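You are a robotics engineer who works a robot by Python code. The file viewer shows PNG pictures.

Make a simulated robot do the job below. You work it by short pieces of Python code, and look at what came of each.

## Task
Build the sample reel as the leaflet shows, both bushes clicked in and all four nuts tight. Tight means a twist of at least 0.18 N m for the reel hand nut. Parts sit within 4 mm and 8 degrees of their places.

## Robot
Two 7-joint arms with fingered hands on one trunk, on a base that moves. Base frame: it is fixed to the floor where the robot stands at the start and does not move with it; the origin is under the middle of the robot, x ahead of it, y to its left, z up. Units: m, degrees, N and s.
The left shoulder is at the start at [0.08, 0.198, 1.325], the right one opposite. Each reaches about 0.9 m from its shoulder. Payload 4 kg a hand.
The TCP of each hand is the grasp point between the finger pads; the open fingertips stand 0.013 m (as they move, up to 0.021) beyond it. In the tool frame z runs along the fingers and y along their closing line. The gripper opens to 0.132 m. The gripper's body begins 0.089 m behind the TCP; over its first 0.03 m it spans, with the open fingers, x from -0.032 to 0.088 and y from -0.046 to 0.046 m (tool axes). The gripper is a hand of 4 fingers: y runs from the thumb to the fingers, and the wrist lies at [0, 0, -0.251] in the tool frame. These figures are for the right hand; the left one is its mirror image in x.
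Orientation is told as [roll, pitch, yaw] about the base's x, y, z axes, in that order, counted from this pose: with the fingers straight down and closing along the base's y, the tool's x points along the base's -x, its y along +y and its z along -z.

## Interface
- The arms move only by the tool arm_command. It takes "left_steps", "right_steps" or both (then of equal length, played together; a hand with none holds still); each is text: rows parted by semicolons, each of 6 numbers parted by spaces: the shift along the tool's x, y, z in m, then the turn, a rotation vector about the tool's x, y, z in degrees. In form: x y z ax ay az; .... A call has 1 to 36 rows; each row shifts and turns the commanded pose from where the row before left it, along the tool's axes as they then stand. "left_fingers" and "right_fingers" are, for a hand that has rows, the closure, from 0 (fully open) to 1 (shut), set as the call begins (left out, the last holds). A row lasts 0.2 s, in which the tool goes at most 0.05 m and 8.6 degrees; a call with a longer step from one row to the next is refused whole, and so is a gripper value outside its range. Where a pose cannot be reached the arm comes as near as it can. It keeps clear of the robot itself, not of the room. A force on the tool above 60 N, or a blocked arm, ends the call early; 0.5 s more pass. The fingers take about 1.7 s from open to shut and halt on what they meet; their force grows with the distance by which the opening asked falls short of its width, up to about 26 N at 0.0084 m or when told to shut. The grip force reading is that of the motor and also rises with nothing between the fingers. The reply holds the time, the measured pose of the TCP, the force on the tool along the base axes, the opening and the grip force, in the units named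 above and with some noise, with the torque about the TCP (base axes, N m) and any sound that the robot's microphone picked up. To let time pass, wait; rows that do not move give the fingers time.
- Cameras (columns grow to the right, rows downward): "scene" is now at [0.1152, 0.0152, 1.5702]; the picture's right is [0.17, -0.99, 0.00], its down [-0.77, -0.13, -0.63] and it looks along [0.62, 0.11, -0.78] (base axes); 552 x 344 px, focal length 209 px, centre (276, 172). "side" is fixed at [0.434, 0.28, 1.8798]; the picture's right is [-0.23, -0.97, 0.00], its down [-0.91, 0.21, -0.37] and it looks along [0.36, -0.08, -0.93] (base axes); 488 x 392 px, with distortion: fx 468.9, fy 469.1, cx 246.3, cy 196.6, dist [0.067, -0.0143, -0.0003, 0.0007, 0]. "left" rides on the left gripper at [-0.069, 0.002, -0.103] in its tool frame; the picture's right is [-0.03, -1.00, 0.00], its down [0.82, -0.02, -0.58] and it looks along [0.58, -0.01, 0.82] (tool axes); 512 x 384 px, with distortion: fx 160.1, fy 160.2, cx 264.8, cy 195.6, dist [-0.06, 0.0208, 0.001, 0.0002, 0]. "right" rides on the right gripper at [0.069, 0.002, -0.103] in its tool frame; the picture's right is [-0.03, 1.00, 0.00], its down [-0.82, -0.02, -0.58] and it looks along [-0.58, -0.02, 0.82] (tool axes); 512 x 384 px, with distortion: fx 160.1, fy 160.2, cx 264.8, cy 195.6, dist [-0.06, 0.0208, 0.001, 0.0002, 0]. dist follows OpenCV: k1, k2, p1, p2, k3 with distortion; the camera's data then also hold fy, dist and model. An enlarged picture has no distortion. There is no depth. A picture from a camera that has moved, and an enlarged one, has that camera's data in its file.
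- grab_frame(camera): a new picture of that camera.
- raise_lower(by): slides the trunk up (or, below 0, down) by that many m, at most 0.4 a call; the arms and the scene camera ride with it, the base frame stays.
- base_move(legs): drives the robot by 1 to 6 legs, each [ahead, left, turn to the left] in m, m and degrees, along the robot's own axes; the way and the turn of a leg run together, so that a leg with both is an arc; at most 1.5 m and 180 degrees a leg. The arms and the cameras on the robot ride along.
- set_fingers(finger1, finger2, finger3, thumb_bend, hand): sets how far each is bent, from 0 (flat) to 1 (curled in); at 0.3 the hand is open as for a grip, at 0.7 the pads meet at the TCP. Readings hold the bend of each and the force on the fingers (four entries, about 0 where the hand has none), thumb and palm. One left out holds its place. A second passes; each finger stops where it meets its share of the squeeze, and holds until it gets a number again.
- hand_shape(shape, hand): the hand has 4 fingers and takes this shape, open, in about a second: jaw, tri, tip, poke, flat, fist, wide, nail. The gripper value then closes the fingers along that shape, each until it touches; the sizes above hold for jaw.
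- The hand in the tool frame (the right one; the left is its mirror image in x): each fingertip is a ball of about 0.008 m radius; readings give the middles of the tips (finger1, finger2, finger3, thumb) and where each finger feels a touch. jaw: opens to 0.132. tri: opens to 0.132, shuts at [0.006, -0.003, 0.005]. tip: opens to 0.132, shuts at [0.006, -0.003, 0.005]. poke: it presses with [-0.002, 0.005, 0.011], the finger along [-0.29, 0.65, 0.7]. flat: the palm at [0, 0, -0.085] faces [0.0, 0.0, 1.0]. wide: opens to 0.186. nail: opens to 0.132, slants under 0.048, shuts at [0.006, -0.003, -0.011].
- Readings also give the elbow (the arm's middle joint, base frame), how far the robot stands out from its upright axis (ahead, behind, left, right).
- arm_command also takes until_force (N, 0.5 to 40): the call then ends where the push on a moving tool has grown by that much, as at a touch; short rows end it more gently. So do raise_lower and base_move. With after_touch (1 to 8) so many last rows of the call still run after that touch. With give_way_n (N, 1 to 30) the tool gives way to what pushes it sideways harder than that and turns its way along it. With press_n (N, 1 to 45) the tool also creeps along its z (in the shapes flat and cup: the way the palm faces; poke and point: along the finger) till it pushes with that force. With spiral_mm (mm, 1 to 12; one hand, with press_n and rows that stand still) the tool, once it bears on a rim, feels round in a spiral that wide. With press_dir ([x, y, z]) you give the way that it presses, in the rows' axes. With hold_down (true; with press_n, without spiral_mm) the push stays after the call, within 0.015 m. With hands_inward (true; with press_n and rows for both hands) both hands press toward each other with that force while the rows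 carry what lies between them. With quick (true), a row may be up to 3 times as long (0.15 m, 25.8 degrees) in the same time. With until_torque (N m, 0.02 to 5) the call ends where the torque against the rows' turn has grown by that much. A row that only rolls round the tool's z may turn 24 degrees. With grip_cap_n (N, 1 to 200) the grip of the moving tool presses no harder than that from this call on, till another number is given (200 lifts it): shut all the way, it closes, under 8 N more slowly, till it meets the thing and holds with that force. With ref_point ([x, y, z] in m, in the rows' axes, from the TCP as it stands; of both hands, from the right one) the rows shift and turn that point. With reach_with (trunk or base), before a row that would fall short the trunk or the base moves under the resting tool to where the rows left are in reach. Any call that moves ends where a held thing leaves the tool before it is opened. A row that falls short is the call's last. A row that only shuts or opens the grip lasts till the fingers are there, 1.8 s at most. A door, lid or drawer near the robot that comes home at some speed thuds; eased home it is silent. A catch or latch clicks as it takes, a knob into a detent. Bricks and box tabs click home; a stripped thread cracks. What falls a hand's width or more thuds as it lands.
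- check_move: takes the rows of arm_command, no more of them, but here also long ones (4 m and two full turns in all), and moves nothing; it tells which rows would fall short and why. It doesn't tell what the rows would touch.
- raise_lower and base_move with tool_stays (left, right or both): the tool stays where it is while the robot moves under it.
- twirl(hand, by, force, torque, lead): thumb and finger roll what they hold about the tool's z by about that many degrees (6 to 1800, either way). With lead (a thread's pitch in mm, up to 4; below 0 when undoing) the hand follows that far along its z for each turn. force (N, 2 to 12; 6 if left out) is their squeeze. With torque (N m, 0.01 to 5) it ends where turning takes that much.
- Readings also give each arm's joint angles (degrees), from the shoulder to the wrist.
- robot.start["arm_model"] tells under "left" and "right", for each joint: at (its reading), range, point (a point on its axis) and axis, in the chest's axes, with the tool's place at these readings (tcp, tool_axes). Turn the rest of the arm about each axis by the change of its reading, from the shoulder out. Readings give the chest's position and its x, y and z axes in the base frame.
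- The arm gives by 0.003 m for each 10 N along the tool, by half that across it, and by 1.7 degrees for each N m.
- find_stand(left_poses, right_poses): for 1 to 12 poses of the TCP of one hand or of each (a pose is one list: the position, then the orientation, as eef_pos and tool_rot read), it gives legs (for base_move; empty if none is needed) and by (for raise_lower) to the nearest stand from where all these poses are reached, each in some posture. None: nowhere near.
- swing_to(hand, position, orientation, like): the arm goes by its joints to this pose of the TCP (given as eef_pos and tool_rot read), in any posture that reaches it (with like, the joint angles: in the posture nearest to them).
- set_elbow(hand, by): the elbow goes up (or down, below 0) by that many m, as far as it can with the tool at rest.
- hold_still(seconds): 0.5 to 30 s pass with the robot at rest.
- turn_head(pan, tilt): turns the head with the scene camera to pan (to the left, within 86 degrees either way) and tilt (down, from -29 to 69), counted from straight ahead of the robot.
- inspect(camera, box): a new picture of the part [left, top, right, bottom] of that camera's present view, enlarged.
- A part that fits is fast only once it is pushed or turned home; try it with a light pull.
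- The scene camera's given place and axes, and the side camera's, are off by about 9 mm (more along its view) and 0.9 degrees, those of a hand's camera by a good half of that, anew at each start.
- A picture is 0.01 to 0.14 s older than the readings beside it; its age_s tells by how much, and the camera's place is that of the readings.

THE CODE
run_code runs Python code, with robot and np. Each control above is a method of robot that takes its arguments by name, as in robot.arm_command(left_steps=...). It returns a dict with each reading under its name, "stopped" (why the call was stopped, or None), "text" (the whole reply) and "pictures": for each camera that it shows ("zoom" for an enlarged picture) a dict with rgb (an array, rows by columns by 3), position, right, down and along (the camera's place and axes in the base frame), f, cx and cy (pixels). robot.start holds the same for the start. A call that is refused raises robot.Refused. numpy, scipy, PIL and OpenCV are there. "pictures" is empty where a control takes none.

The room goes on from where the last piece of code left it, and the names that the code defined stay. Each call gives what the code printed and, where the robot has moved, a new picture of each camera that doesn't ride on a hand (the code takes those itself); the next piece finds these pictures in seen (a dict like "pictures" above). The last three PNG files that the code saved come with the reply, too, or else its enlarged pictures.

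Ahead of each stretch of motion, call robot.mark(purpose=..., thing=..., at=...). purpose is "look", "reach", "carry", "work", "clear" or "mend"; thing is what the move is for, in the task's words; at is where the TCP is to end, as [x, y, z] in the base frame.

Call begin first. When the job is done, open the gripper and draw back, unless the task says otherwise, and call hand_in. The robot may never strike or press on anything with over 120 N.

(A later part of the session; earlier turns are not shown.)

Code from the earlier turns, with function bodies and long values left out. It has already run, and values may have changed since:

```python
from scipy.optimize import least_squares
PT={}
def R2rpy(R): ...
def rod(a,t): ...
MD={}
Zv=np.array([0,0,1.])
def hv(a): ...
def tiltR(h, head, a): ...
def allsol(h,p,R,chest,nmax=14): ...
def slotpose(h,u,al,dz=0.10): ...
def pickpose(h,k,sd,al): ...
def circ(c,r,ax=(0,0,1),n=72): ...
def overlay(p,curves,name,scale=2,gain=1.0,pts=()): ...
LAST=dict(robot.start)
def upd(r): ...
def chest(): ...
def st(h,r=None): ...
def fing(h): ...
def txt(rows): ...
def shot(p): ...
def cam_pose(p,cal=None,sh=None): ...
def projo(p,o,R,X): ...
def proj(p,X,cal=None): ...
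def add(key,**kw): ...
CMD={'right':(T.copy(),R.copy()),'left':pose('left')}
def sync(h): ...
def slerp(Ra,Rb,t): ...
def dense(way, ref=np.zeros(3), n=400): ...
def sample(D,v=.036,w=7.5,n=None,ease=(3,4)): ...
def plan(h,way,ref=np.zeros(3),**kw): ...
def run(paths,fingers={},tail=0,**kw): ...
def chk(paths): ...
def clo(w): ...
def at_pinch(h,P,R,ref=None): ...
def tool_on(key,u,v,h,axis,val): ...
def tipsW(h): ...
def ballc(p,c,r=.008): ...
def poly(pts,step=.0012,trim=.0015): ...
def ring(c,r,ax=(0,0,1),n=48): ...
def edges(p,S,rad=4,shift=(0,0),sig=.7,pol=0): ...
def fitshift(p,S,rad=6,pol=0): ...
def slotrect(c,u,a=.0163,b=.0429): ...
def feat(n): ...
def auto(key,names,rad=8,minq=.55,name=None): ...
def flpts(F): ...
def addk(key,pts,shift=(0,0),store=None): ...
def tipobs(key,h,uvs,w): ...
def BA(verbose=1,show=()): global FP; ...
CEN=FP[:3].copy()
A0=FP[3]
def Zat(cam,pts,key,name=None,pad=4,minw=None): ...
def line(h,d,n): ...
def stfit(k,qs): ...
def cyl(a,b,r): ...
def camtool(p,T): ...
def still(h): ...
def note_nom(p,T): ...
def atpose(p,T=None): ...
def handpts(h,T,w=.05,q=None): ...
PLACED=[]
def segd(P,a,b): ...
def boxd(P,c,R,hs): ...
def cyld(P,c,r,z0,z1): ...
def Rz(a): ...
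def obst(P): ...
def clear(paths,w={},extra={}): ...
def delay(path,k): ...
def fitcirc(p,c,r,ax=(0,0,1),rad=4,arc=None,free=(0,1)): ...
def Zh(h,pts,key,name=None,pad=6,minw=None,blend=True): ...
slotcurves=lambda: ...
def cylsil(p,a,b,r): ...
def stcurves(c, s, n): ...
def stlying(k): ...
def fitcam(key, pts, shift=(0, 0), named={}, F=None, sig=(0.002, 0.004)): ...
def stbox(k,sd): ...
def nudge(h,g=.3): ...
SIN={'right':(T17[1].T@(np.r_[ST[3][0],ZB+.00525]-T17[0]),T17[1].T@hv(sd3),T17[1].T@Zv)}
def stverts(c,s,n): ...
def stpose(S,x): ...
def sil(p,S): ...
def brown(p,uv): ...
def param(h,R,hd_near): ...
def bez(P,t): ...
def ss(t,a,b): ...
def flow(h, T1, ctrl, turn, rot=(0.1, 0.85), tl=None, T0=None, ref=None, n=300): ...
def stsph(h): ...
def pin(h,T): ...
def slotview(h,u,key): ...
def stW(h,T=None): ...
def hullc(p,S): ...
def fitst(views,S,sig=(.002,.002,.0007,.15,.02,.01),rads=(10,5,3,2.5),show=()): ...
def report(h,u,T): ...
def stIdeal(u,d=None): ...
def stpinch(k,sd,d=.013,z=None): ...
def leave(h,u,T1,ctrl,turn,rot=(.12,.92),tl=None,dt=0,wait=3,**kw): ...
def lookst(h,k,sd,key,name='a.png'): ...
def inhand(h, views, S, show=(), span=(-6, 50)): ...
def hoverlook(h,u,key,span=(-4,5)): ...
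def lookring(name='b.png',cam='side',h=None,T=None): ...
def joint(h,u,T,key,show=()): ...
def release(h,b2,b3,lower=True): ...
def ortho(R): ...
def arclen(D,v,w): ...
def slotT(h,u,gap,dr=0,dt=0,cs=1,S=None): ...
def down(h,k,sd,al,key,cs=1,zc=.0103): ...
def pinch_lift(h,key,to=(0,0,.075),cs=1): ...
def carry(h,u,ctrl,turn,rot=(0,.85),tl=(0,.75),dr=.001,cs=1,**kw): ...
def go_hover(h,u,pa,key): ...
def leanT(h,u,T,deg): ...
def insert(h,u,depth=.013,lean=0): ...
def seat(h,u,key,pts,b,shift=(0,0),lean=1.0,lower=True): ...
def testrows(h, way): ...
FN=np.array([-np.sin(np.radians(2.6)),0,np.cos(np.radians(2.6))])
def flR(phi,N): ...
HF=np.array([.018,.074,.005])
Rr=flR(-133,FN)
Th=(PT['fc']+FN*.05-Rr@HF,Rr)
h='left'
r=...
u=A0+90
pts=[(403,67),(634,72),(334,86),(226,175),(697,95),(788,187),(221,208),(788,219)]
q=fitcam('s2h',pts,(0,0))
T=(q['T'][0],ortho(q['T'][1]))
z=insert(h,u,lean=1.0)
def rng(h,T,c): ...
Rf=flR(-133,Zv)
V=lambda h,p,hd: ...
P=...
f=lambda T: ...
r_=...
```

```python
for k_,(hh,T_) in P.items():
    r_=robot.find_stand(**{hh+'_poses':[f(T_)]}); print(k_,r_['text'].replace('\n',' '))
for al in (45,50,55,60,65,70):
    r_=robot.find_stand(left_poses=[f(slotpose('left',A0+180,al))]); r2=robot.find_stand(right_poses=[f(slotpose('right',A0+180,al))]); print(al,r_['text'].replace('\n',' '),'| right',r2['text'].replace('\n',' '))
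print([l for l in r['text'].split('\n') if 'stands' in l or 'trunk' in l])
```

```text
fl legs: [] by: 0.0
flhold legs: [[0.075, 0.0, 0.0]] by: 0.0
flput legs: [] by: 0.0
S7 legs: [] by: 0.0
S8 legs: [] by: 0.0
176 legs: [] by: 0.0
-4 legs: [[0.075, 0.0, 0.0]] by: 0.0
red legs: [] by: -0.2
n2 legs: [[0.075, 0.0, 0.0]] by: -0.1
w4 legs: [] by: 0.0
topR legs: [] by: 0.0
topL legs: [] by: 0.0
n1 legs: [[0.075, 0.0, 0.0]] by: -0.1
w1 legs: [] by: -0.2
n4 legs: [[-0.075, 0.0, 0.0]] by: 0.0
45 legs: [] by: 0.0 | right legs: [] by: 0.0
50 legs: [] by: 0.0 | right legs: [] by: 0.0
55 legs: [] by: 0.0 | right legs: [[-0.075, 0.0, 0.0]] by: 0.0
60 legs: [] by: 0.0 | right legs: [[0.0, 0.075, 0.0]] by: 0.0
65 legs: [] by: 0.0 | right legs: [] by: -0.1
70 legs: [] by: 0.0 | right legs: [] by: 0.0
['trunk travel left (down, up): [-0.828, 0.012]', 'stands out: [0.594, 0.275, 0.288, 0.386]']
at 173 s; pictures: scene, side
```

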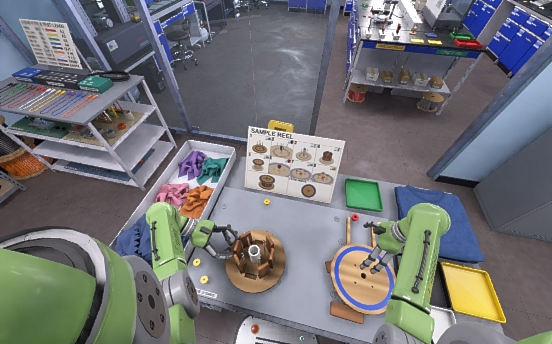

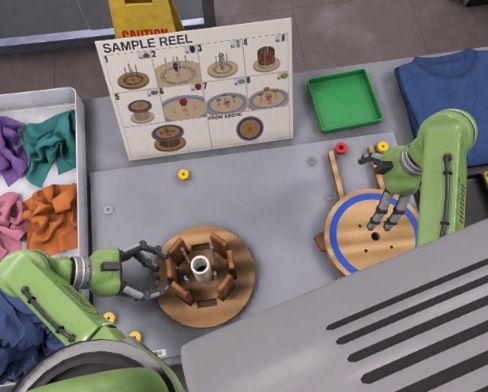

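```python
c=chest()+[-.06,-.015,0,0]
for al in (35,40,45,48,52):
    out=[]
    for k_,sd_ in ((7,-96),(8,-76)):
        T_=pickpose('left',k_,sd_,al); so=[s for s in allsol('left',*T_,c) if s[5]<0]; P_,r_=handpts('left',T_,.055)
        d=obst(P_); out.append({kk:round(((d[kk]-r_).min())*1e3) for kk in('staves','rods','base')})
    print(al,out,'176',rng('left',slotpose('left',A0+180,al+2),c),'| -4',rng('left',slotpose('left',A0,al+2),c))
Zat('side',[CMD['left'][0]+[0,.3,.15],CMD['left'][0]+[.05,-.03,0],CMD['left'][0]+[-.08,0,0]],'wr','a.png')
```

```text
35 [{'staves': 101, 'rods': 112, 'base': 147}, {'staves': 77, 'rods': 90, 'base': 120}] 176 j1=-45 j2[-63,-42] m113 d0.331 | -4 --
40 [{'staves': 80, 'rods': 90, 'base': 136}, {'staves': 56, 'rods': 67, 'base': 110}] 176 j1=-37 j2[-62,-42] m113 d0.314 | -4 --
45 [{'staves': 59, 'rods': 69, 'base': 124}, {'staves': 35, 'rods': 45, 'base': 99}] 176 j1=-30 j2[-60,-46] m107 d0.301 | -4 j1=-7 j2[56,72] m29 d0.646
48 [{'staves': 47, 'rods': 57, 'base': 115}, {'staves': 23, 'rods': 31, 'base': 92}] 176 j1=-27 j2[-63,-42] m104 d0.294 | -4 j1=-7 j2[42,78] m36 d0.633
52 [{'staves': 31, 'rods': 42, 'base': 103}, {'staves': 5, 'rods': 14, 'base': 83}] 176 j1=-24 j2[-63,-44] m98 d0.286 | -4 j1=-7 j2[33,36] m20 d0.616
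at 173 s; pictures: a.png
```

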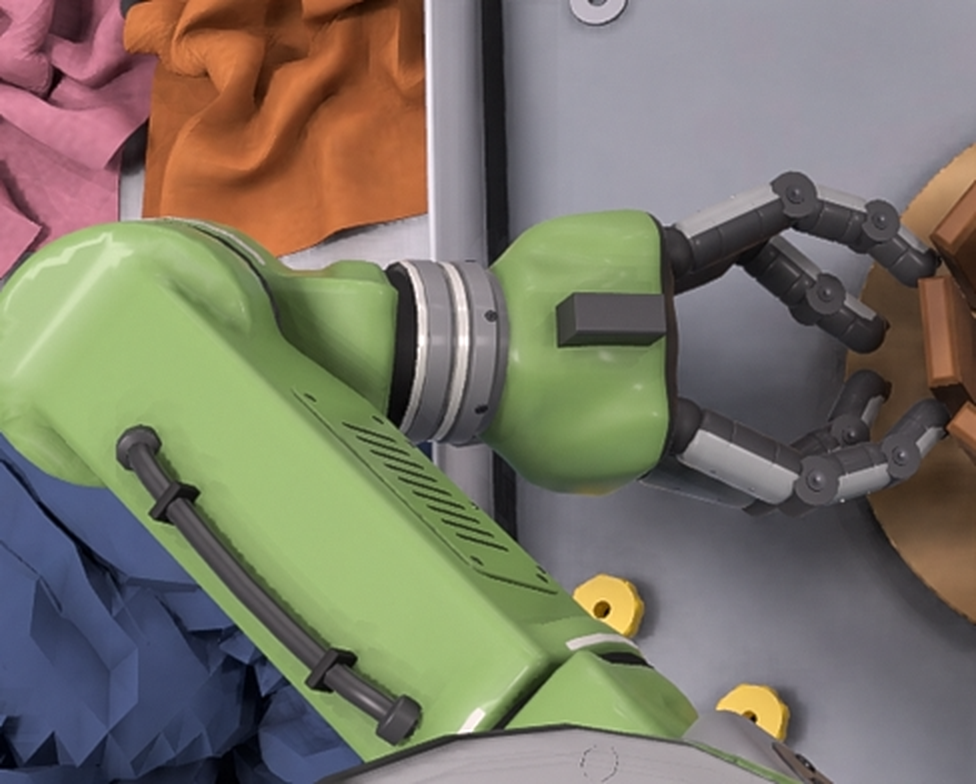

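```python
h='left'; nudge(h,.5)
T1=at_pinch(h,[.685,.115,.925],tiltR(h,-76,40))
pa=leave(h,u,T1,[np.array([.80,.46,1.04]),np.array([.82,.22,1.06]),np.array([.70,.14,.99])],198,wait=0,rot=(.08,.92),tl=(.05,.9))
clear({h:pa},{h:.04}); t=testrows(h,pa); print(t)
if t.startswith('every') and len(pa)<=37: print('ok')
```

```text
left wrist range [  44. -153. -161.] [105. -66.  53.] end [-31. -63.  91.  54.  51. -66.  51.]
clear mm {('l', 'rods'): (22, 14, 14), ('l', 'base'): (45, 0, 14), ('l', 'bin'): (31, 2, 33), ('l', 'cloth'): (37, 0, 32), ('l', 'staves'): (-1, 0, 7)} rows 34
left hand would fall short: row 8 (row 8: the arm would meet the robot's body; short by 0.011 m and 8.0 degrees; another posture of the arm reaches the last pose; with reach_with the robot looks for a place from which the rows are
at 173 s; pictures: scene, side
```

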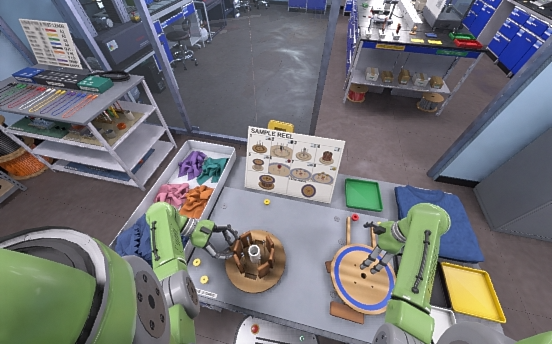

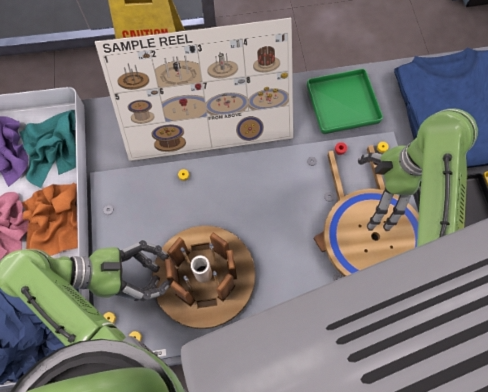

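```python
e=hv(u)*.85+Zv*.5
pa=[CMD[h]]+[(CMD[h][0]+e*d+np.array([dx,0,0]),CMD[h][1]) for d,dx in ((.003,0),(.010,0),(.021,0),(.033,.003),(.042,.008),(.046,.012))]
t=testrows(h,pa); print(t)
if t.startswith('every'):
    robot.mark(purpose='clear',thing='stave',at=pa[-1][0].tolist())
    r=run({h:pa})
    if not r['stopped']:
        robot.mark(purpose='reach',thing='upper flange',at=CMD['right'][0].tolist())
        r=upd(robot.base_move(legs=[[-.06,-.015,0]],tool_stays='both')); print(r['stopped'],chest()); st('left'); st('right'); sync('left'); sync('right')
        print([l for l in r['text'].split('\n') if 'allow' in l or 'stop' in l])
lookring()
```

```text
every row is in reach
left t 174.9 pos [0.7051, 0.4531, 0.9441] rot [-0.6, 53.9, 85.8] F [-0.1, 0.0, 0.3] M [0.01, 0.02, -0.03] w 0.0067 gf 0.0 q [41.6, -21.7, 78.1, 20.6, 104.3, -154.0, -155.8] stopped: None
   err mm [ 1.525  -0.0198  1.0694] deg [-0.0899  0.0088  0.2093] rows 6
TEXT: ["left joints allow a turn about the tool's z of: [20.0, -340.0]", 'stops so far: 2']
None [ 0.2878  0.1874  1.4161 -0.1   ]
left t 177.1 pos [0.705, 0.4535, 0.944] rot [-0.4, 53.9, 85.7] F [0.3, 0.2, 0.8] M [0.02, 0.0, 0.01] w 0.0066 gf 0.1 q [38.0, -3.8, 63.8, 17.4, 102.0, -148.8, -157.0] stopped: None
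right t 177.1 pos [0.7518, -0.0648, 0.9587] rot [-1.0, -12.4, 79.9] F [-0.5, 0.0, 0.9] M [0.02, -0.01, -0.01] w 0.1318 gf 0.1 q [15.9, -27.1, 80.1, 46.0, 55.2, -122.8, -141.4] stopped: None
['stops so far: 2']
at 177 s; pictures: scene, side, b.png
```

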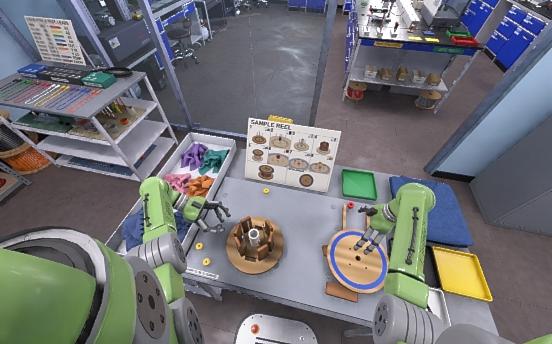

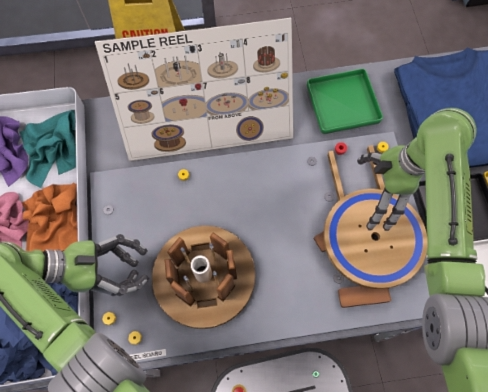

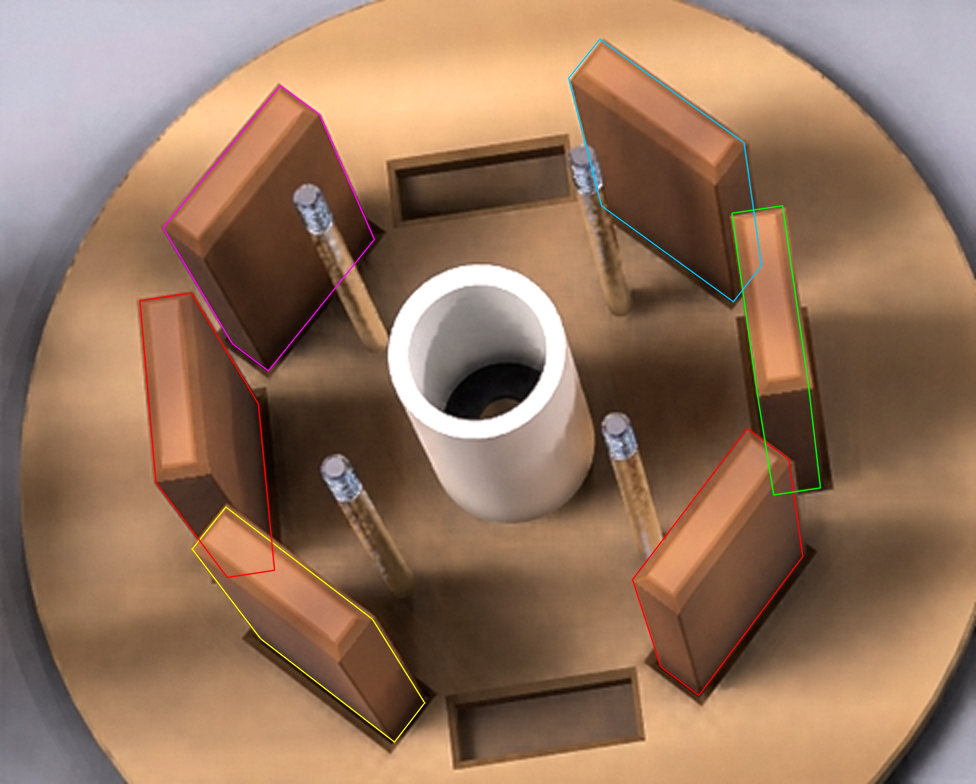

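```python
h='left'
T1=at_pinch(h,[.685,.115,.925],tiltR(h,-76,40)); h0=param(h,CMD[h][1],86)
D=flow(h,T1,[pin(h,CMD[h])+[.03,.02,.06],np.array([.84,.42,1.03]),np.array([.84,.22,1.04]),np.array([.71,.14,.98])],284-h0[0],rot=(.03,.92),tl=(0,.92))
paL=sample(D,v=.042,w=8.3,ease=(2,3.5))
h0=param('right',CMD['right'][1],-90)
paR=sample(flow('right',Th,[Th[0]+[0,0.01,.03]],-133-h0[0],rot=(0,.9),ref=np.zeros(3)),v=.015,w=5,ease=(2,3))
clear({'left':paL,'right':paR},{'left':.055,'right':.13}); print(testrows('left',paL)); print(testrows('right',paR))
p=Zat('side',circ(PT['fc']+[0.03,0.02,-.02],.17,n=12),'fls','a.png')
```

```text
left wrist range [  40. -148. -158.] [101. -73.  47.] end [-23. -50.  88.  46.  56. -73.  47.]
right wrist range [  37. -121. -143.] [  54. -112. -114.] end [  14.  -28.   78.   46.   37. -112. -114.]
clear mm {('l', 'rods'): (29, 10, 14), ('l', 'bin'): (35, 0, 33), ('l', 'cloth'): (47, 2, 33), ('l', 'staves'): (34, 0, 0), ('r', 'flange'): (38, 10, 0)} rows 31
every row is in reach
every row is in reach
at 177 s; pictures: scene, side, a.png
```

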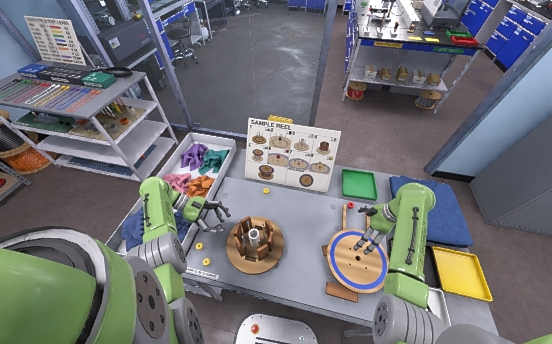

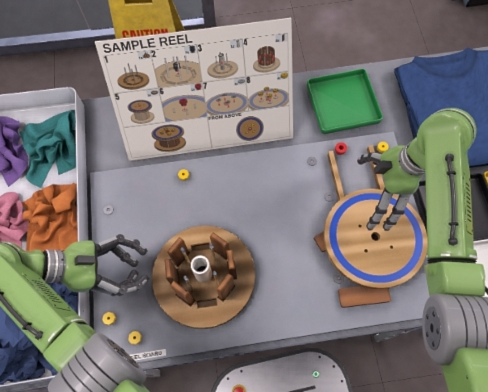

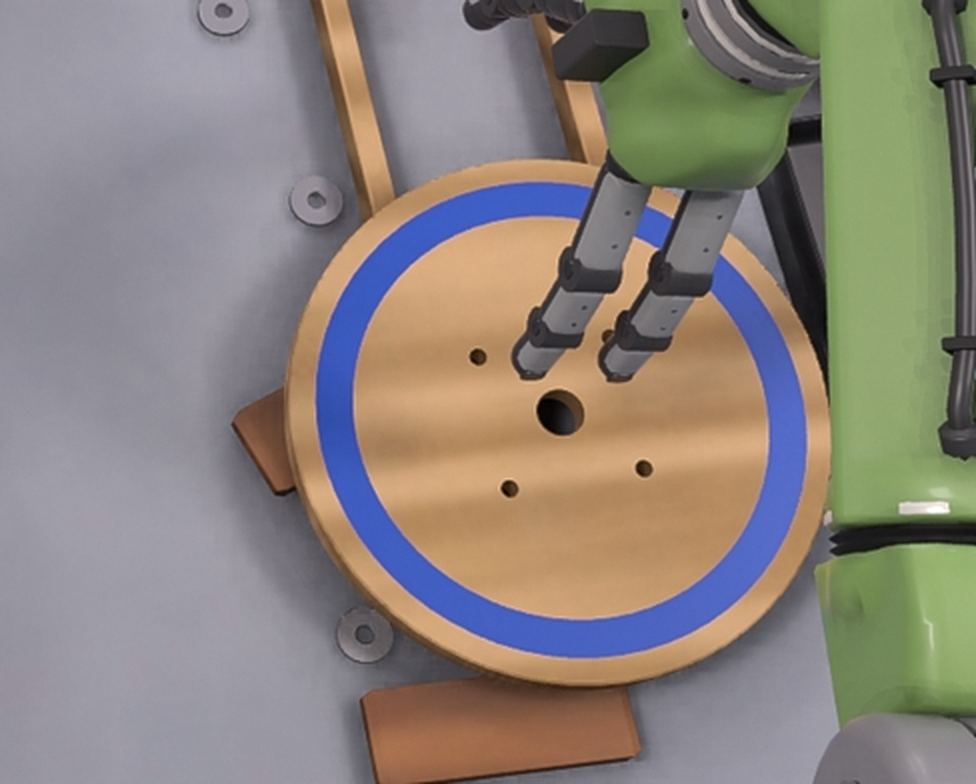

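```python
robot.mark(purpose='reach',thing='upper flange',at=paR[-1][0].tolist())
r=run({'left':paL,'right':paR},{'left':clo(.058)}); nudge('left'); nudge('right'); fing('right')
flc=lambda c=None:[circ(PT['fc'],.115,FN),circ(PT['fc'],.00985,FN)]+[circ(PT[n],.0035,FN) for n in('FL','FR','NL','NR')]
p=Zh('right',circ(PT['fc'],.06,n=12),'flh'); overlay(p,flc(),'c.png')
p=Zh('left',np.vstack([circ(PT['fc'],.12,n=12),[PT['fc']+[0,0,.09]]]),'fll'); overlay(p,flc(),'a.png')
```

```text
left t 180.4 pos [0.7609, 0.4175, 1.0089] rot [-0.5, 27.9, 134.8] F [0.1, -0.2, 0.6] M [0.0, 0.01, 0.0] w 0.0572 gf 0.1 q [20.6, -44.0, 86.8, 60.9, 60.8, -110.3, -116.5] stopped: stopped in row 10 (right hand): the arm was blocked; the commanded pose is now the measured one
   err mm [ 73.3417 312.7607  68.4996] deg [  44.0461  -76.7684 -126.7594] rows 31
right t 180.4 pos [0.7455, -0.1016, 0.9334] rot [-1.8, -2.4, 48.3] F [0.7, -0.7, -0.1] M [-0.01, -0.01, 0.0] w 0.1318 gf 0.0 q [14.1, -29.0, 79.3, 46.1, 39.3, -114.6, -114.5] stopped: stopped in row 10 (right hand): the arm was blocked; the commanded pose is now the measured one
   err mm [ 0.6876  2.6591 10.573 ] deg [ 0.5338 -0.3468  1.2449] rows 31
TEXT: ["left hand out of reach, approached as far as the arm can: row 9 (row 9: the arm would meet the robot's body; short by 0.006 m and 4.0 degrees)", "left joints allow a turn about the tool's z of: [70.0, 0.0]", "right joints allow a turn about the tool's z of: [290.0, -60.0]", 'the left upper arm leant on something, up to 96 N', 'hardest press of base, trunk or arm so far: 94 N', 'stops so far: 3', 'stopped in row 10 (right hand): the arm was blocked; the commanded pose is now the measured one']
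right tips [[0.0179, 0.0738, 0.0048], [-0.0181, 0.074, 0.0057], [-0.0179, -0.0735, 0.0042], [0.0178, -0.0743, 0.006]] ff [0.0, 0.1, 0.1, 0.0, 0.1, 0.0] bend [0.29, 0.29, 0.3, 0.3] [('right_touch', [None, [-0.0179, 0.0199, 0.0059], [-0.0181, -0.0199, 0.006], None])]
at 180 s; hardest press of base, trunk or arm so far: 94 N; pictures: scene, side, c.png, a.png
```

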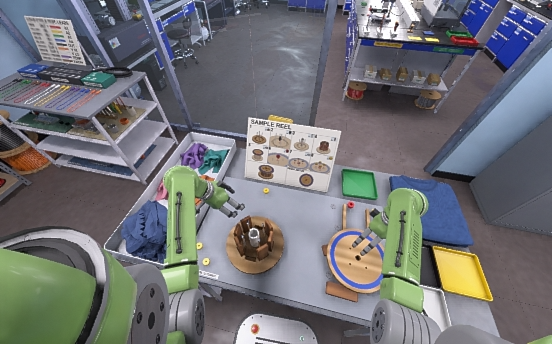

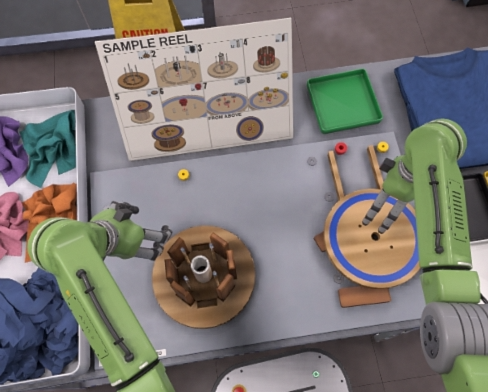

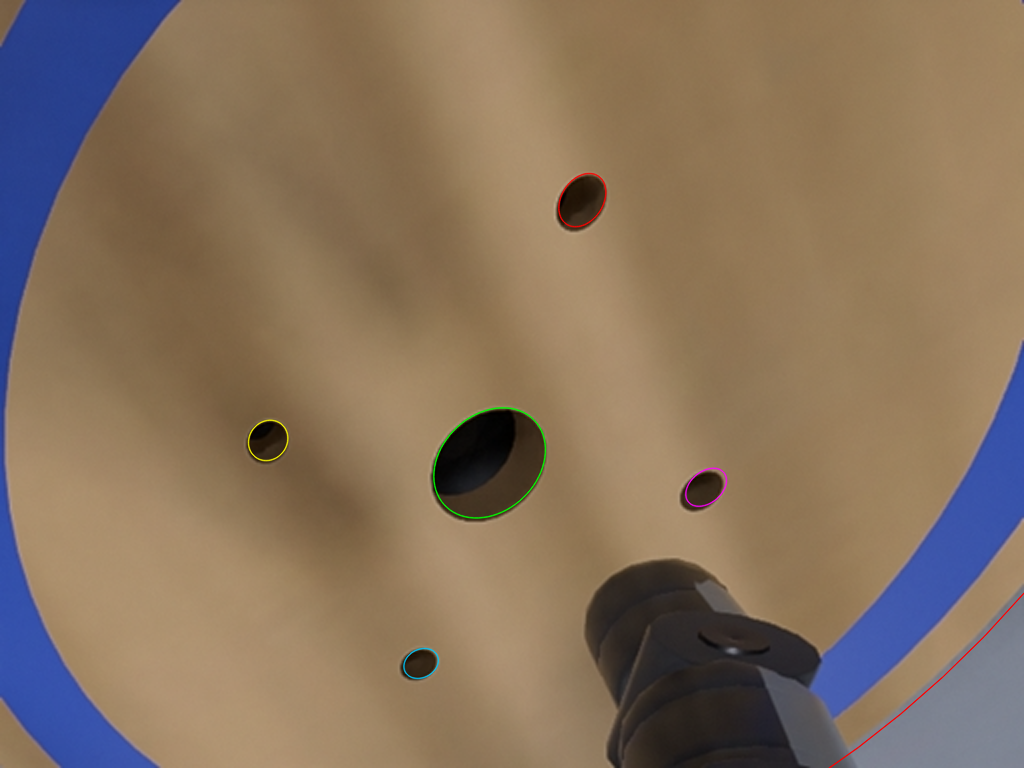

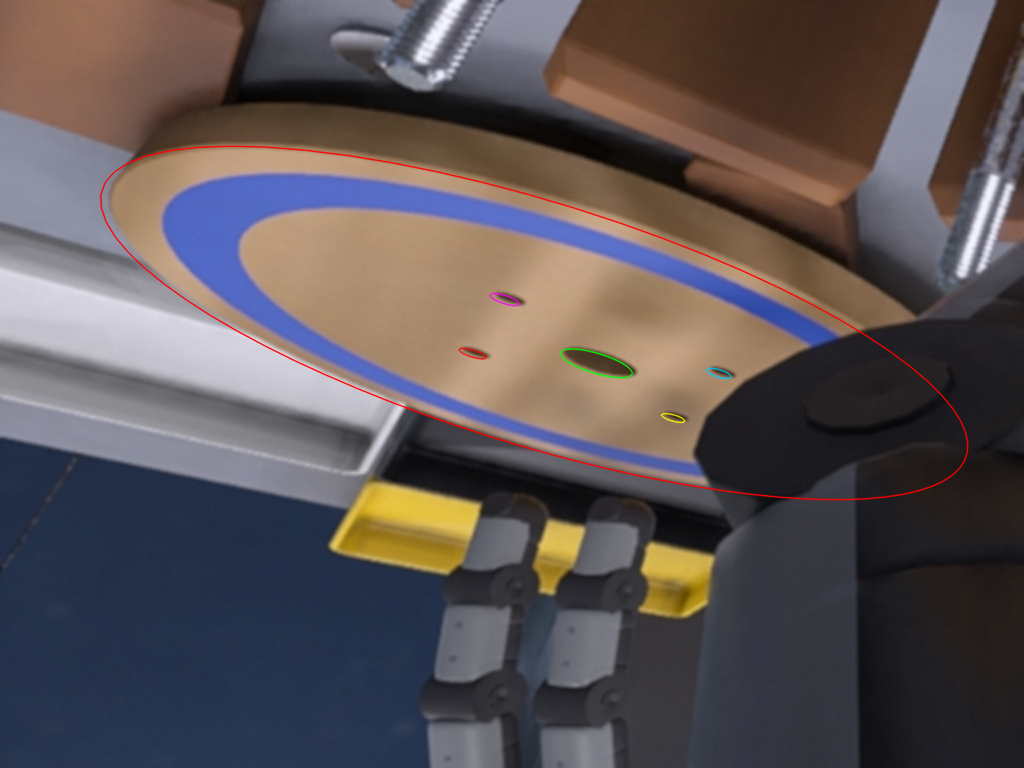

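```python
def j3xy(q): 
    a=np.radians(q[0]); r_=.168*np.sin(np.radians(q[1])); return np.array([.078+r_*np.cos(a),.197+r_*np.sin(a)])
def bodyd(q):
    x,y=j3xy(q); return np.hypot(max(0,x+.03),max(0,y-.16))   # distance to where it was stopped
def body(h,path,c=None):
    c=chest() if c is None else c; q=np.array(LAST[h+'_joint angles'],float); W=[];Nn=[]
    for T_ in path:
        so=[s for s in allsol(h,*T_,c,nmax=30) if s[5]<0]
        if not so: W.append(np.nan);Nn.append(np.nan); continue
        q=min(so,key=lambda s:np.sum(((s-q))**2)); Nn.append(bodyd(q)); W.append(min(bodyd(s) for s in so))
    print(h,'upper arm margin mm: likely',np.round(np.array(Nn)*1e3),'worst',np.round(np.array(W)*1e3))
for q_ in ([20.6,-44],[19,-40.7],[21,-42.2],[38,-34.5],[69.5,-46.8],[17,-32],[14,-29],[-25,-60],[0,-50]): print(q_,j3xy(q_),bodyd(q_))
h='left'; h0=param(h,CMD[h][1],135); print(h0,pin(h,CMD[h]))
D=flow(h,T1,[pin(h,CMD[h])+[.10,-.01,-.005],np.array([.90,.30,.99]),np.array([.84,.16,1.0]),np.array([.71,.13,.97])],284-h0[0],rot=(.1,.95),tl=(0.0,.95))
paL=sample(D,v=.036,w=8,ease=(2,3.5)); clear({h:paL},{h:.055}); body(h,paL); print(testrows(h,paL))
```

```text
[20.6, -44] [-0.0312  0.1559] 0.0
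[19, -40.7] [-0.0256  0.1613] 0.004612899751264221
[21, -42.2] [-0.0274  0.1566] 0.0026463273631257
[38, -34.5] [0.003  0.1384] 0.03301585345807691
[69.5, -46.8] [0.0351 0.0823] 0.06511124740303376
[17, -32] [-0.0071  0.171 ] 0.025359633013956898
[14, -29] [-0.001   0.1773] 0.03374148806556725
[-25, -60] [-0.0539  0.2585] 0.09848768932947202
[0, -50] [-0.0507  0.197 ] 0.037000000000000005
(np.float64(135.03396954594803), np.float64(-27.90160690977411)) [0.7738 0.4046 1.0129]
left wrist range [  40. -137. -118.] [ 71. -76.  51.] end [-23. -48.  84.  52.  56. -76.  50.]
clear mm {('l', 'rods'): (42, 0, 14), ('l', 'staves'): (39, 0, 14)} rows 25
left upper arm margin mm: likely [  3.   2.  20.  41.  51.  64.  76.  88.  99. 114. 125. 137. 141. 144. 144. 140. 129. 118. 104.  88.  72.  68.  74.  82.  88.  88.] worst [  0.   0.  17.  34.  48.  61.  73.  88.  99. 114. 122. 133. 141. 140. 140. 137. 129. 114. 100.  85.  72.  68.  71.  74.  76.  77.]
every row is in reach
at 180 s; hardest press of base, trunk or arm so far: 94 N; pictures: scene, side
```

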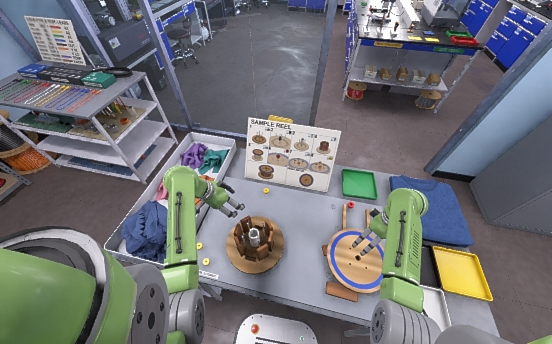

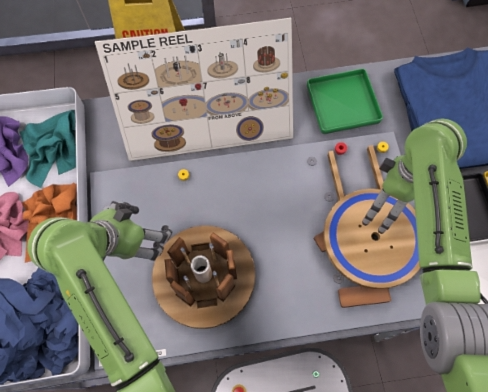

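```python
T1=at_pinch(h,[.70,.095,.90],tiltR(h,-76,40))
D=flow(h,T1,[pin(h,CMD[h])+[.10,-.01,-.005],np.array([.90,.30,.99]),np.array([.85,.15,.99]),np.array([.73,.11,.95])],284-h0[0],rot=(.1,.95),tl=(0.05,.98))
paL=sample(D,v=.036,w=8,ease=(2.5,3.5)); clear({h:paL},{h:.055}); body(h,paL); t=testrows(h,paL); print(t)
if t.startswith('every'):
    robot.mark(purpose='reach',thing='stave',at=paL[-1][0].tolist())
    r=run({h:paL}); nudge(h)
    p=Zh('left',np.vstack([circ(PT['fc'],.12,n=12),[PT['fc']+[0,0,.09]]]),'fll'); overlay(p,flc(),'a.png')
```

```text
left wrist range [  38. -132. -118.] [ 66. -79.  57.] end [-26. -30.  58.  64.  55. -79.  56.]
clear mm {('l', 'rods'): (42, 0, 14), ('l', 'flange'): (41, 25, 7), ('l', 'staves'): (39, 0, 14)} rows 25
left upper arm margin mm: likely [  3.   5.  16.  36.  44.  57.  69.  78.  89. 103. 114. 129. 136. 144. 144. 144. 136. 129. 118. 101.  87.  76.  75.  82.  85.  86.] worst [  0.   0.   9.  26.  38.  51.  63.  75.  89. 103. 114. 125. 133. 140. 140. 140. 136. 125. 114.  98.  85.  75.  75.  78.  79.  80.]
every row is in reach
left t 185.6 pos [0.7031, 0.0837, 0.9176] rot [0.4, -40.1, -76.3] F [-0.3, 0.0, 0.1] M [0.01, 0.01, 0.0] w 0.0573 gf 0.1 q [-25.7, -42.5, 94.9, 23.3, 54.6, -62.8, 39.8] stopped: None
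   err mm [ 0.5417 -1.0393  2.1996] deg [-0.0238 -0.3212 -0.0426] rows 25
TEXT: ["left joints allow a turn about the tool's z of: [230.0, -130.0]", 'the left upper arm leant on something, up to 58 N', 'hardest press of base, trunk or arm so far: 94 N', 'stops so far: 3']
at 186 s; hardest press of base, trunk or arm so far: 94 N; pictures: scene, side, a.png
```

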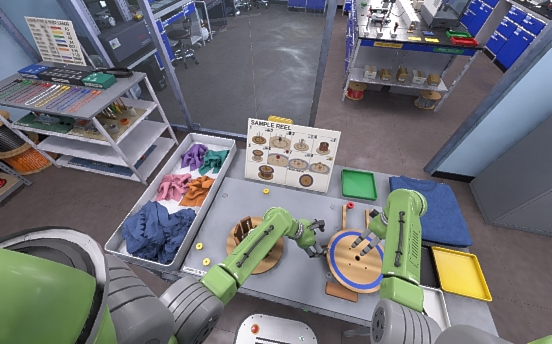

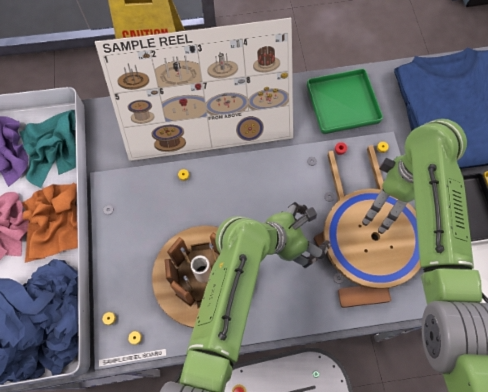

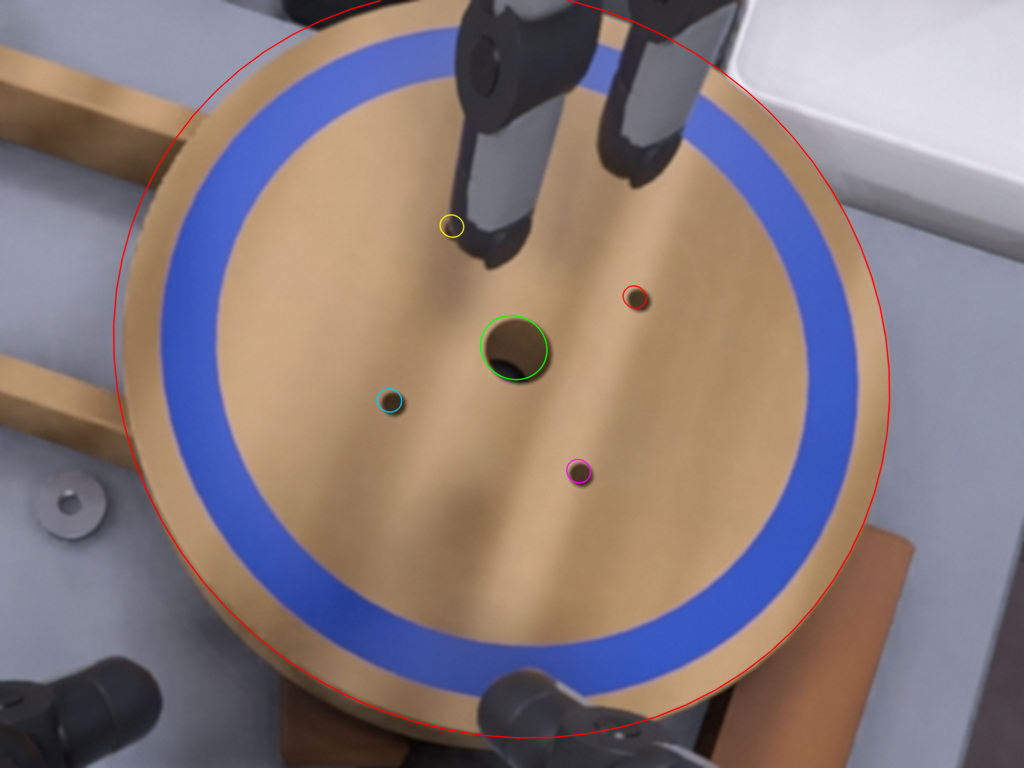

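```python
r=upd(robot.hold_still(seconds=.5)); print([l for l in r['text'].split('\n') if 'leant' in l or 'press' in l]); st('left'); st('right')
pl=Zh('left',circ(PT['fc'],.125,n=12),'fll'); pr=Zh('right',circ(PT['fc'],.10,n=12),'flh'); ps=Zat('side',circ(PT['fc'],.125,n=12),'fls'); pc=Zat('scene',circ(PT['fc'],.125,n=12),'flc')
def ffr(x):
    N=np.array([x[3],x[4],1.]); N/=np.linalg.norm(N); a=hv(x[5]); a=a-N*(a@N); a/=np.linalg.norm(a); return x[:3],N,a,np.cross(N,a)
def fmodel(x,G_):
    c,N,a,b=ffr(x); out=[(c,G_[0]),(c,G_[1]),(c,G_[2])]+[(c+G_[4]*(a*np.cos(t)+b*np.sin(t)),G_[3]) for t in np.radians([45,135,225,315])]
    return [(cc,rr,N) for cc,rr in out]
def fring(cc,rr,N,n):
    a=np.cross(N,[0.1,1,0.05]); a/=np.linalg.norm(a); b=np.cross(N,a); t=np.linspace(0,2*np.pi,n,endpoint=False)[:,None]
    return np.stack([cc+rr*(np.cos(t)*a+np.sin(t)*b),-np.sin(t)*a+np.cos(t)*b],1)
NN=[90,90,40,16,16,16,16]
def ffit(ps_,x0,G0,freeG=False,rads=(7,4,2.5),sig=(.01,.01,.01,.1,.1,10),skip=()):
    x=np.array(x0,float); G_=np.array(G0,float)
    for rad in rads:
        data=[]
        for p in ps_:
            for i,(m,n) in enumerate(zip(fmodel(x,G_),NN)):
                if i in skip: continue
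                e,nn,ok,gm=edges(p,fring(*m,n),rad if i<3 else min(rad,4)); ok&=gm>(.12 if i<2 else .1); data.append((p,i,e[ok],nn[ok],ok))
        def f_(z):
            M=fmodel(z[:6],z[6:] if freeG else G_); return np.concatenate([((proj(p,fring(*M[i],NN[i])[ok,0])-e)*nn).sum(1) for p,i,e,nn,ok in data if ok.any()]+[(z[:6]-x0)/np.array(sig)]+([(z[6:]-G0)/.003] if freeG else []))
        z0=np.r_[x,G_] if freeG else x
        s=least_squares(f_,z0,loss='cauchy',f_scale=.7 if rad<5 else 2,x_scale=np.r_[[1e-3]*3,.01,.01,1,[1e-3]*5][:len(z0)]); x=s.x[:6]
        if freeG: G_=s.x[6:]
    print('ffit',np.round(x,4),'G',np.round(G_*1e3,2),'n',len(s.fun),'med',round(float(np.median(np.abs(s.fun))),2)); return x,G_
fcur=lambda x,G_:[circ(c,r_,N) for c,r_,N in fmodel(x,G_)]
x0=np.r_[PT['fc'],FN[0],0,-3.9]; G0=np.array([.1035,.0885,.00985,.0035,.0409])
xs,GF=ffit([ps],x0,G0,True,sig=(.01,.01,.0003,.005,.005,10))
xl,_=ffit([pl],xs,GF); xr,_=ffit([pr],xs,GF); xc,_=ffit([pc],xs,GF)
overlay(ps,fcur(xs,GF)+[circ(xs[:3],.114,ffr(xs)[1])],'a.png'); overlay(pl,fcur(xl,GF)+[circ(xl[:3],.114,ffr(xl)[1])],'b.png'); overlay(pr,fcur(xr,GF)+[circ(xr[:3],.114,ffr(xr)[1])],'c.png')
```

```text
['hardest press of base, trunk or arm so far: 94 N']
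left t 186.1 pos [0.7028, 0.084, 0.9171] rot [0.4, -40.0, -76.4] F [-0.5, 0.1, -1.2] M [0.01, 0.05, 0.01] w 0.0573 gf 0.0 q [-25.6, -42.4, 94.8, 23.3, 54.7, -62.8, 39.6] stopped: None
right t 186.1 pos [0.7453, -0.1018, 0.9331] rot [-1.7, -2.4, 48.3] F [-0.5, 0.4, 0.2] M [0.02, 0.0, -0.01] w 0.1318 gf 0.0 q [14.0, -29.3, 80.1, 44.4, 38.4, -113.0, -115.4] stopped: None
ffit [ 0.6807 -0.0669  0.8649 -0.0492  0.0006 -3.7648] G [103.56  87.93   9.94   3.48  40.91] n 261 med 0.07
ffit [ 0.6796 -0.067   0.865  -0.0435  0.0058 -3.9806] G [103.56  87.93   9.94   3.48  40.91] n 263 med 0.23
ffit [ 0.6814 -0.0665  0.865  -0.043   0.005  -4.0654] G [103.56  87.93   9.94   3.48  40.91] n 267 med 0.08
ffit [ 0.6818 -0.0668  0.8644 -0.0478  0.001  -3.7792] G [103.56  87.93   9.94   3.48  40.91] n 256 med 0.11
at 186 s; hardest press of base, trunk or arm so far: 94 N; pictures: scene, side, a.png, b.png, c.png
```

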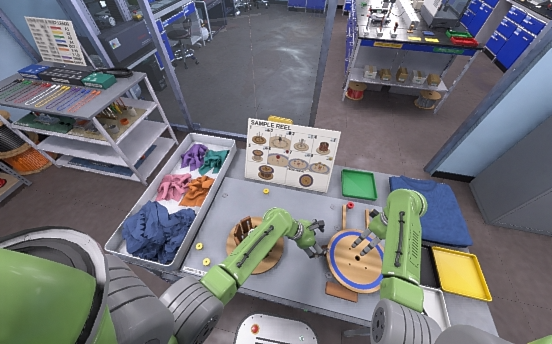

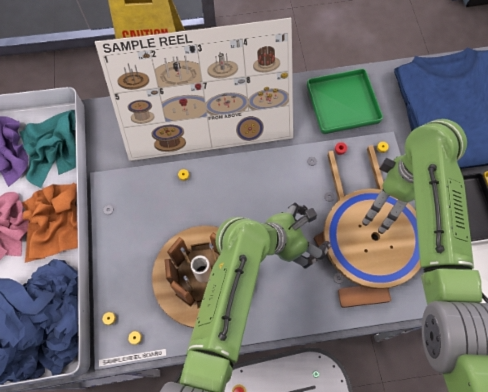

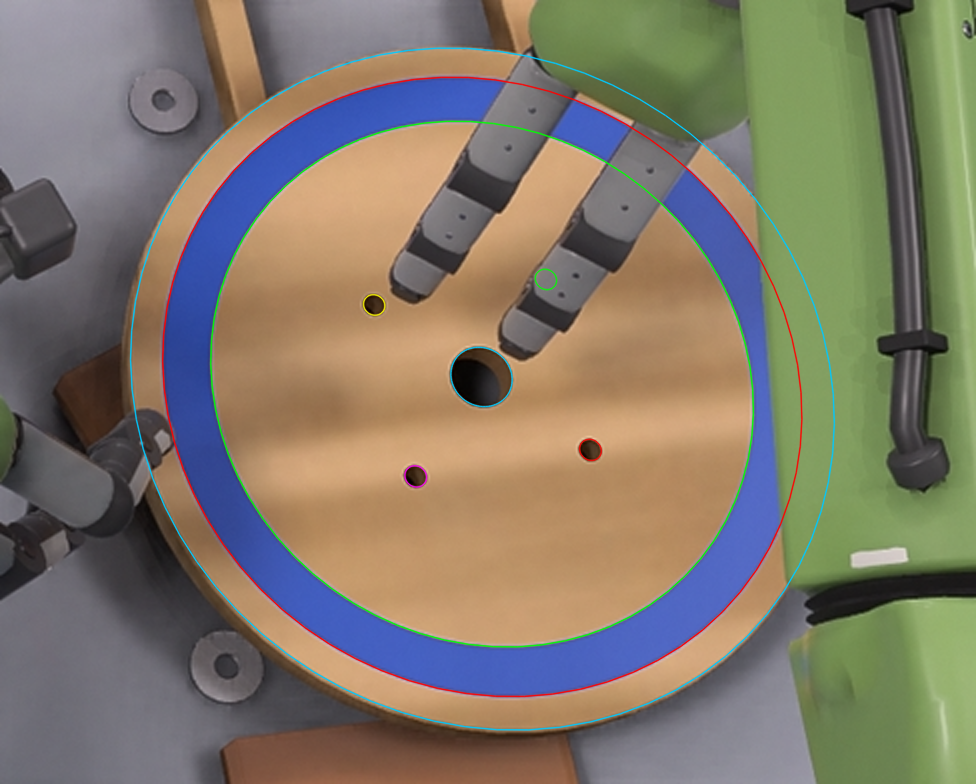

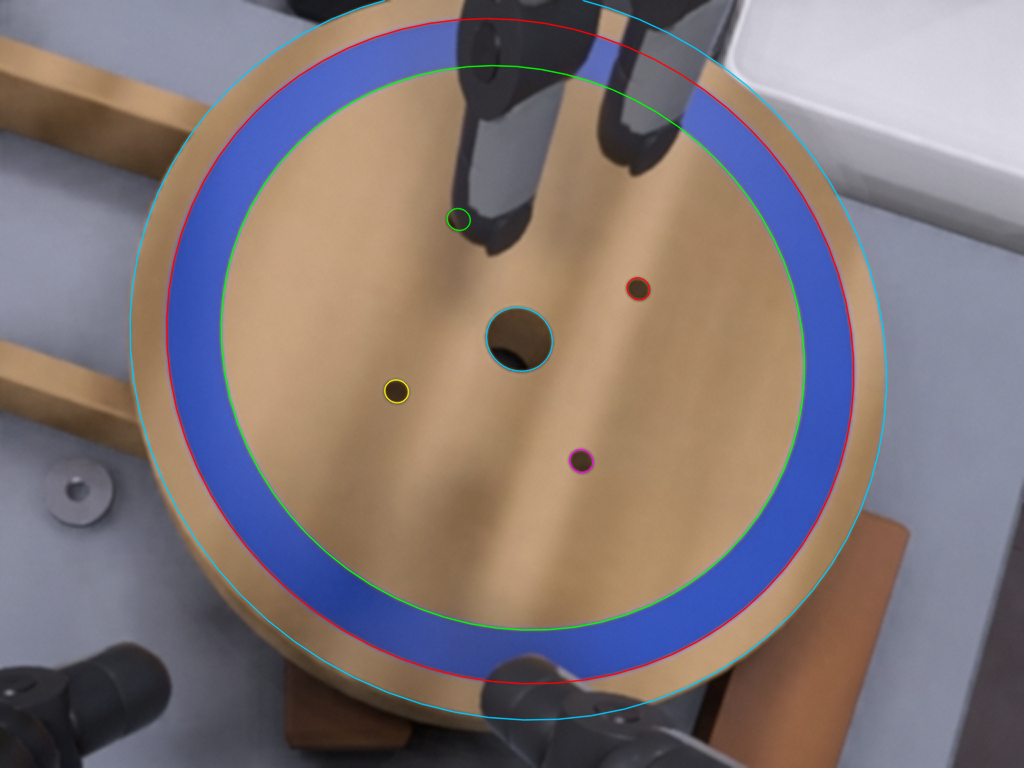

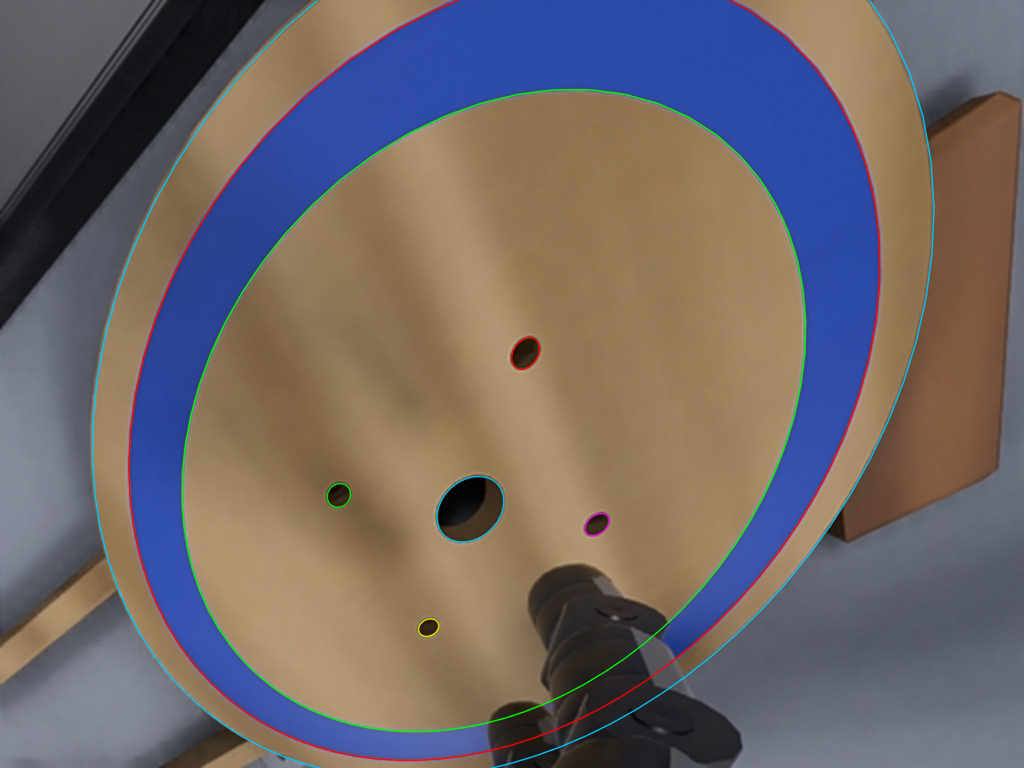

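```python
h='right'
robot.mark(purpose='reach',thing='upper flange',at=CMD[h][0].tolist())
r=upd(robot.hand_shape(shape='wide',hand=h)); fing(h)
r=upd(robot.set_fingers(hand=h,finger1=.32,finger3=.38,thumb_bend=.38)); fing(h); st(h)
tp=np.array(LAST['right_fingertips']); T_=CMD[h]
p=Zat(h,[T_[0]+T_[1]@(tp[0]+d) for d in ([0,-.02,.015],[0,.03,-.04],[.01,.03,.015],[-.04,.04,0])],'f1','a.png')
p=Zh('left',[T_[0]+T_[1]@np.array(d) for d in ([.03,.11,.02],[-.03,.11,.02],[0,-.07,.02],[0,0,-.06])],'f1l','b.png')
```

```text
right tips [[0.0177, 0.1023, -0.0121], [-0.0178, 0.1023, -0.0119], [-0.0175, -0.1016, -0.0124], [0.018, -0.1013, -0.0144]] ff [0.1, 0.0, 0.0, 0.0, 0.0, 0.1] bend [0.02, 0.03, 0.02, 0.0] [('right_touch', [None, [-0.0179, 0.0199, 0.0059], [-0.0181, -0.0199, 0.006], None])]
right tips [[0.0184, 0.0706, 0.0051], [-0.0184, 0.1017, -0.0134], [-0.0176, -0.0738, 0.0035], [0.0176, -0.0821, 0.0005]] ff [0.0, 0.0, 0.1, 0.0, 0.1, 0.1] bend [0.32, 0.02, 0.3, 0.15] [('right_touch', [None, [-0.0179, 0.0199, 0.0059], [-0.0181, -0.0199, 0.006], None])]
right t 188.3 pos [0.7454, -0.1018, 0.933] rot [-1.7, -2.4, 48.3] F [-0.8, 0.7, -0.4] M [-0.01, 0.02, -0.02] w 0.1383 gf 0.0 q [14.0, -29.3, 80.1, 44.3, 38.4, -113.0, -115.4] stopped: None
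at 188 s; hardest press of base, trunk or arm so far: 94 N; pictures: scene, side, a.png, b.png
```

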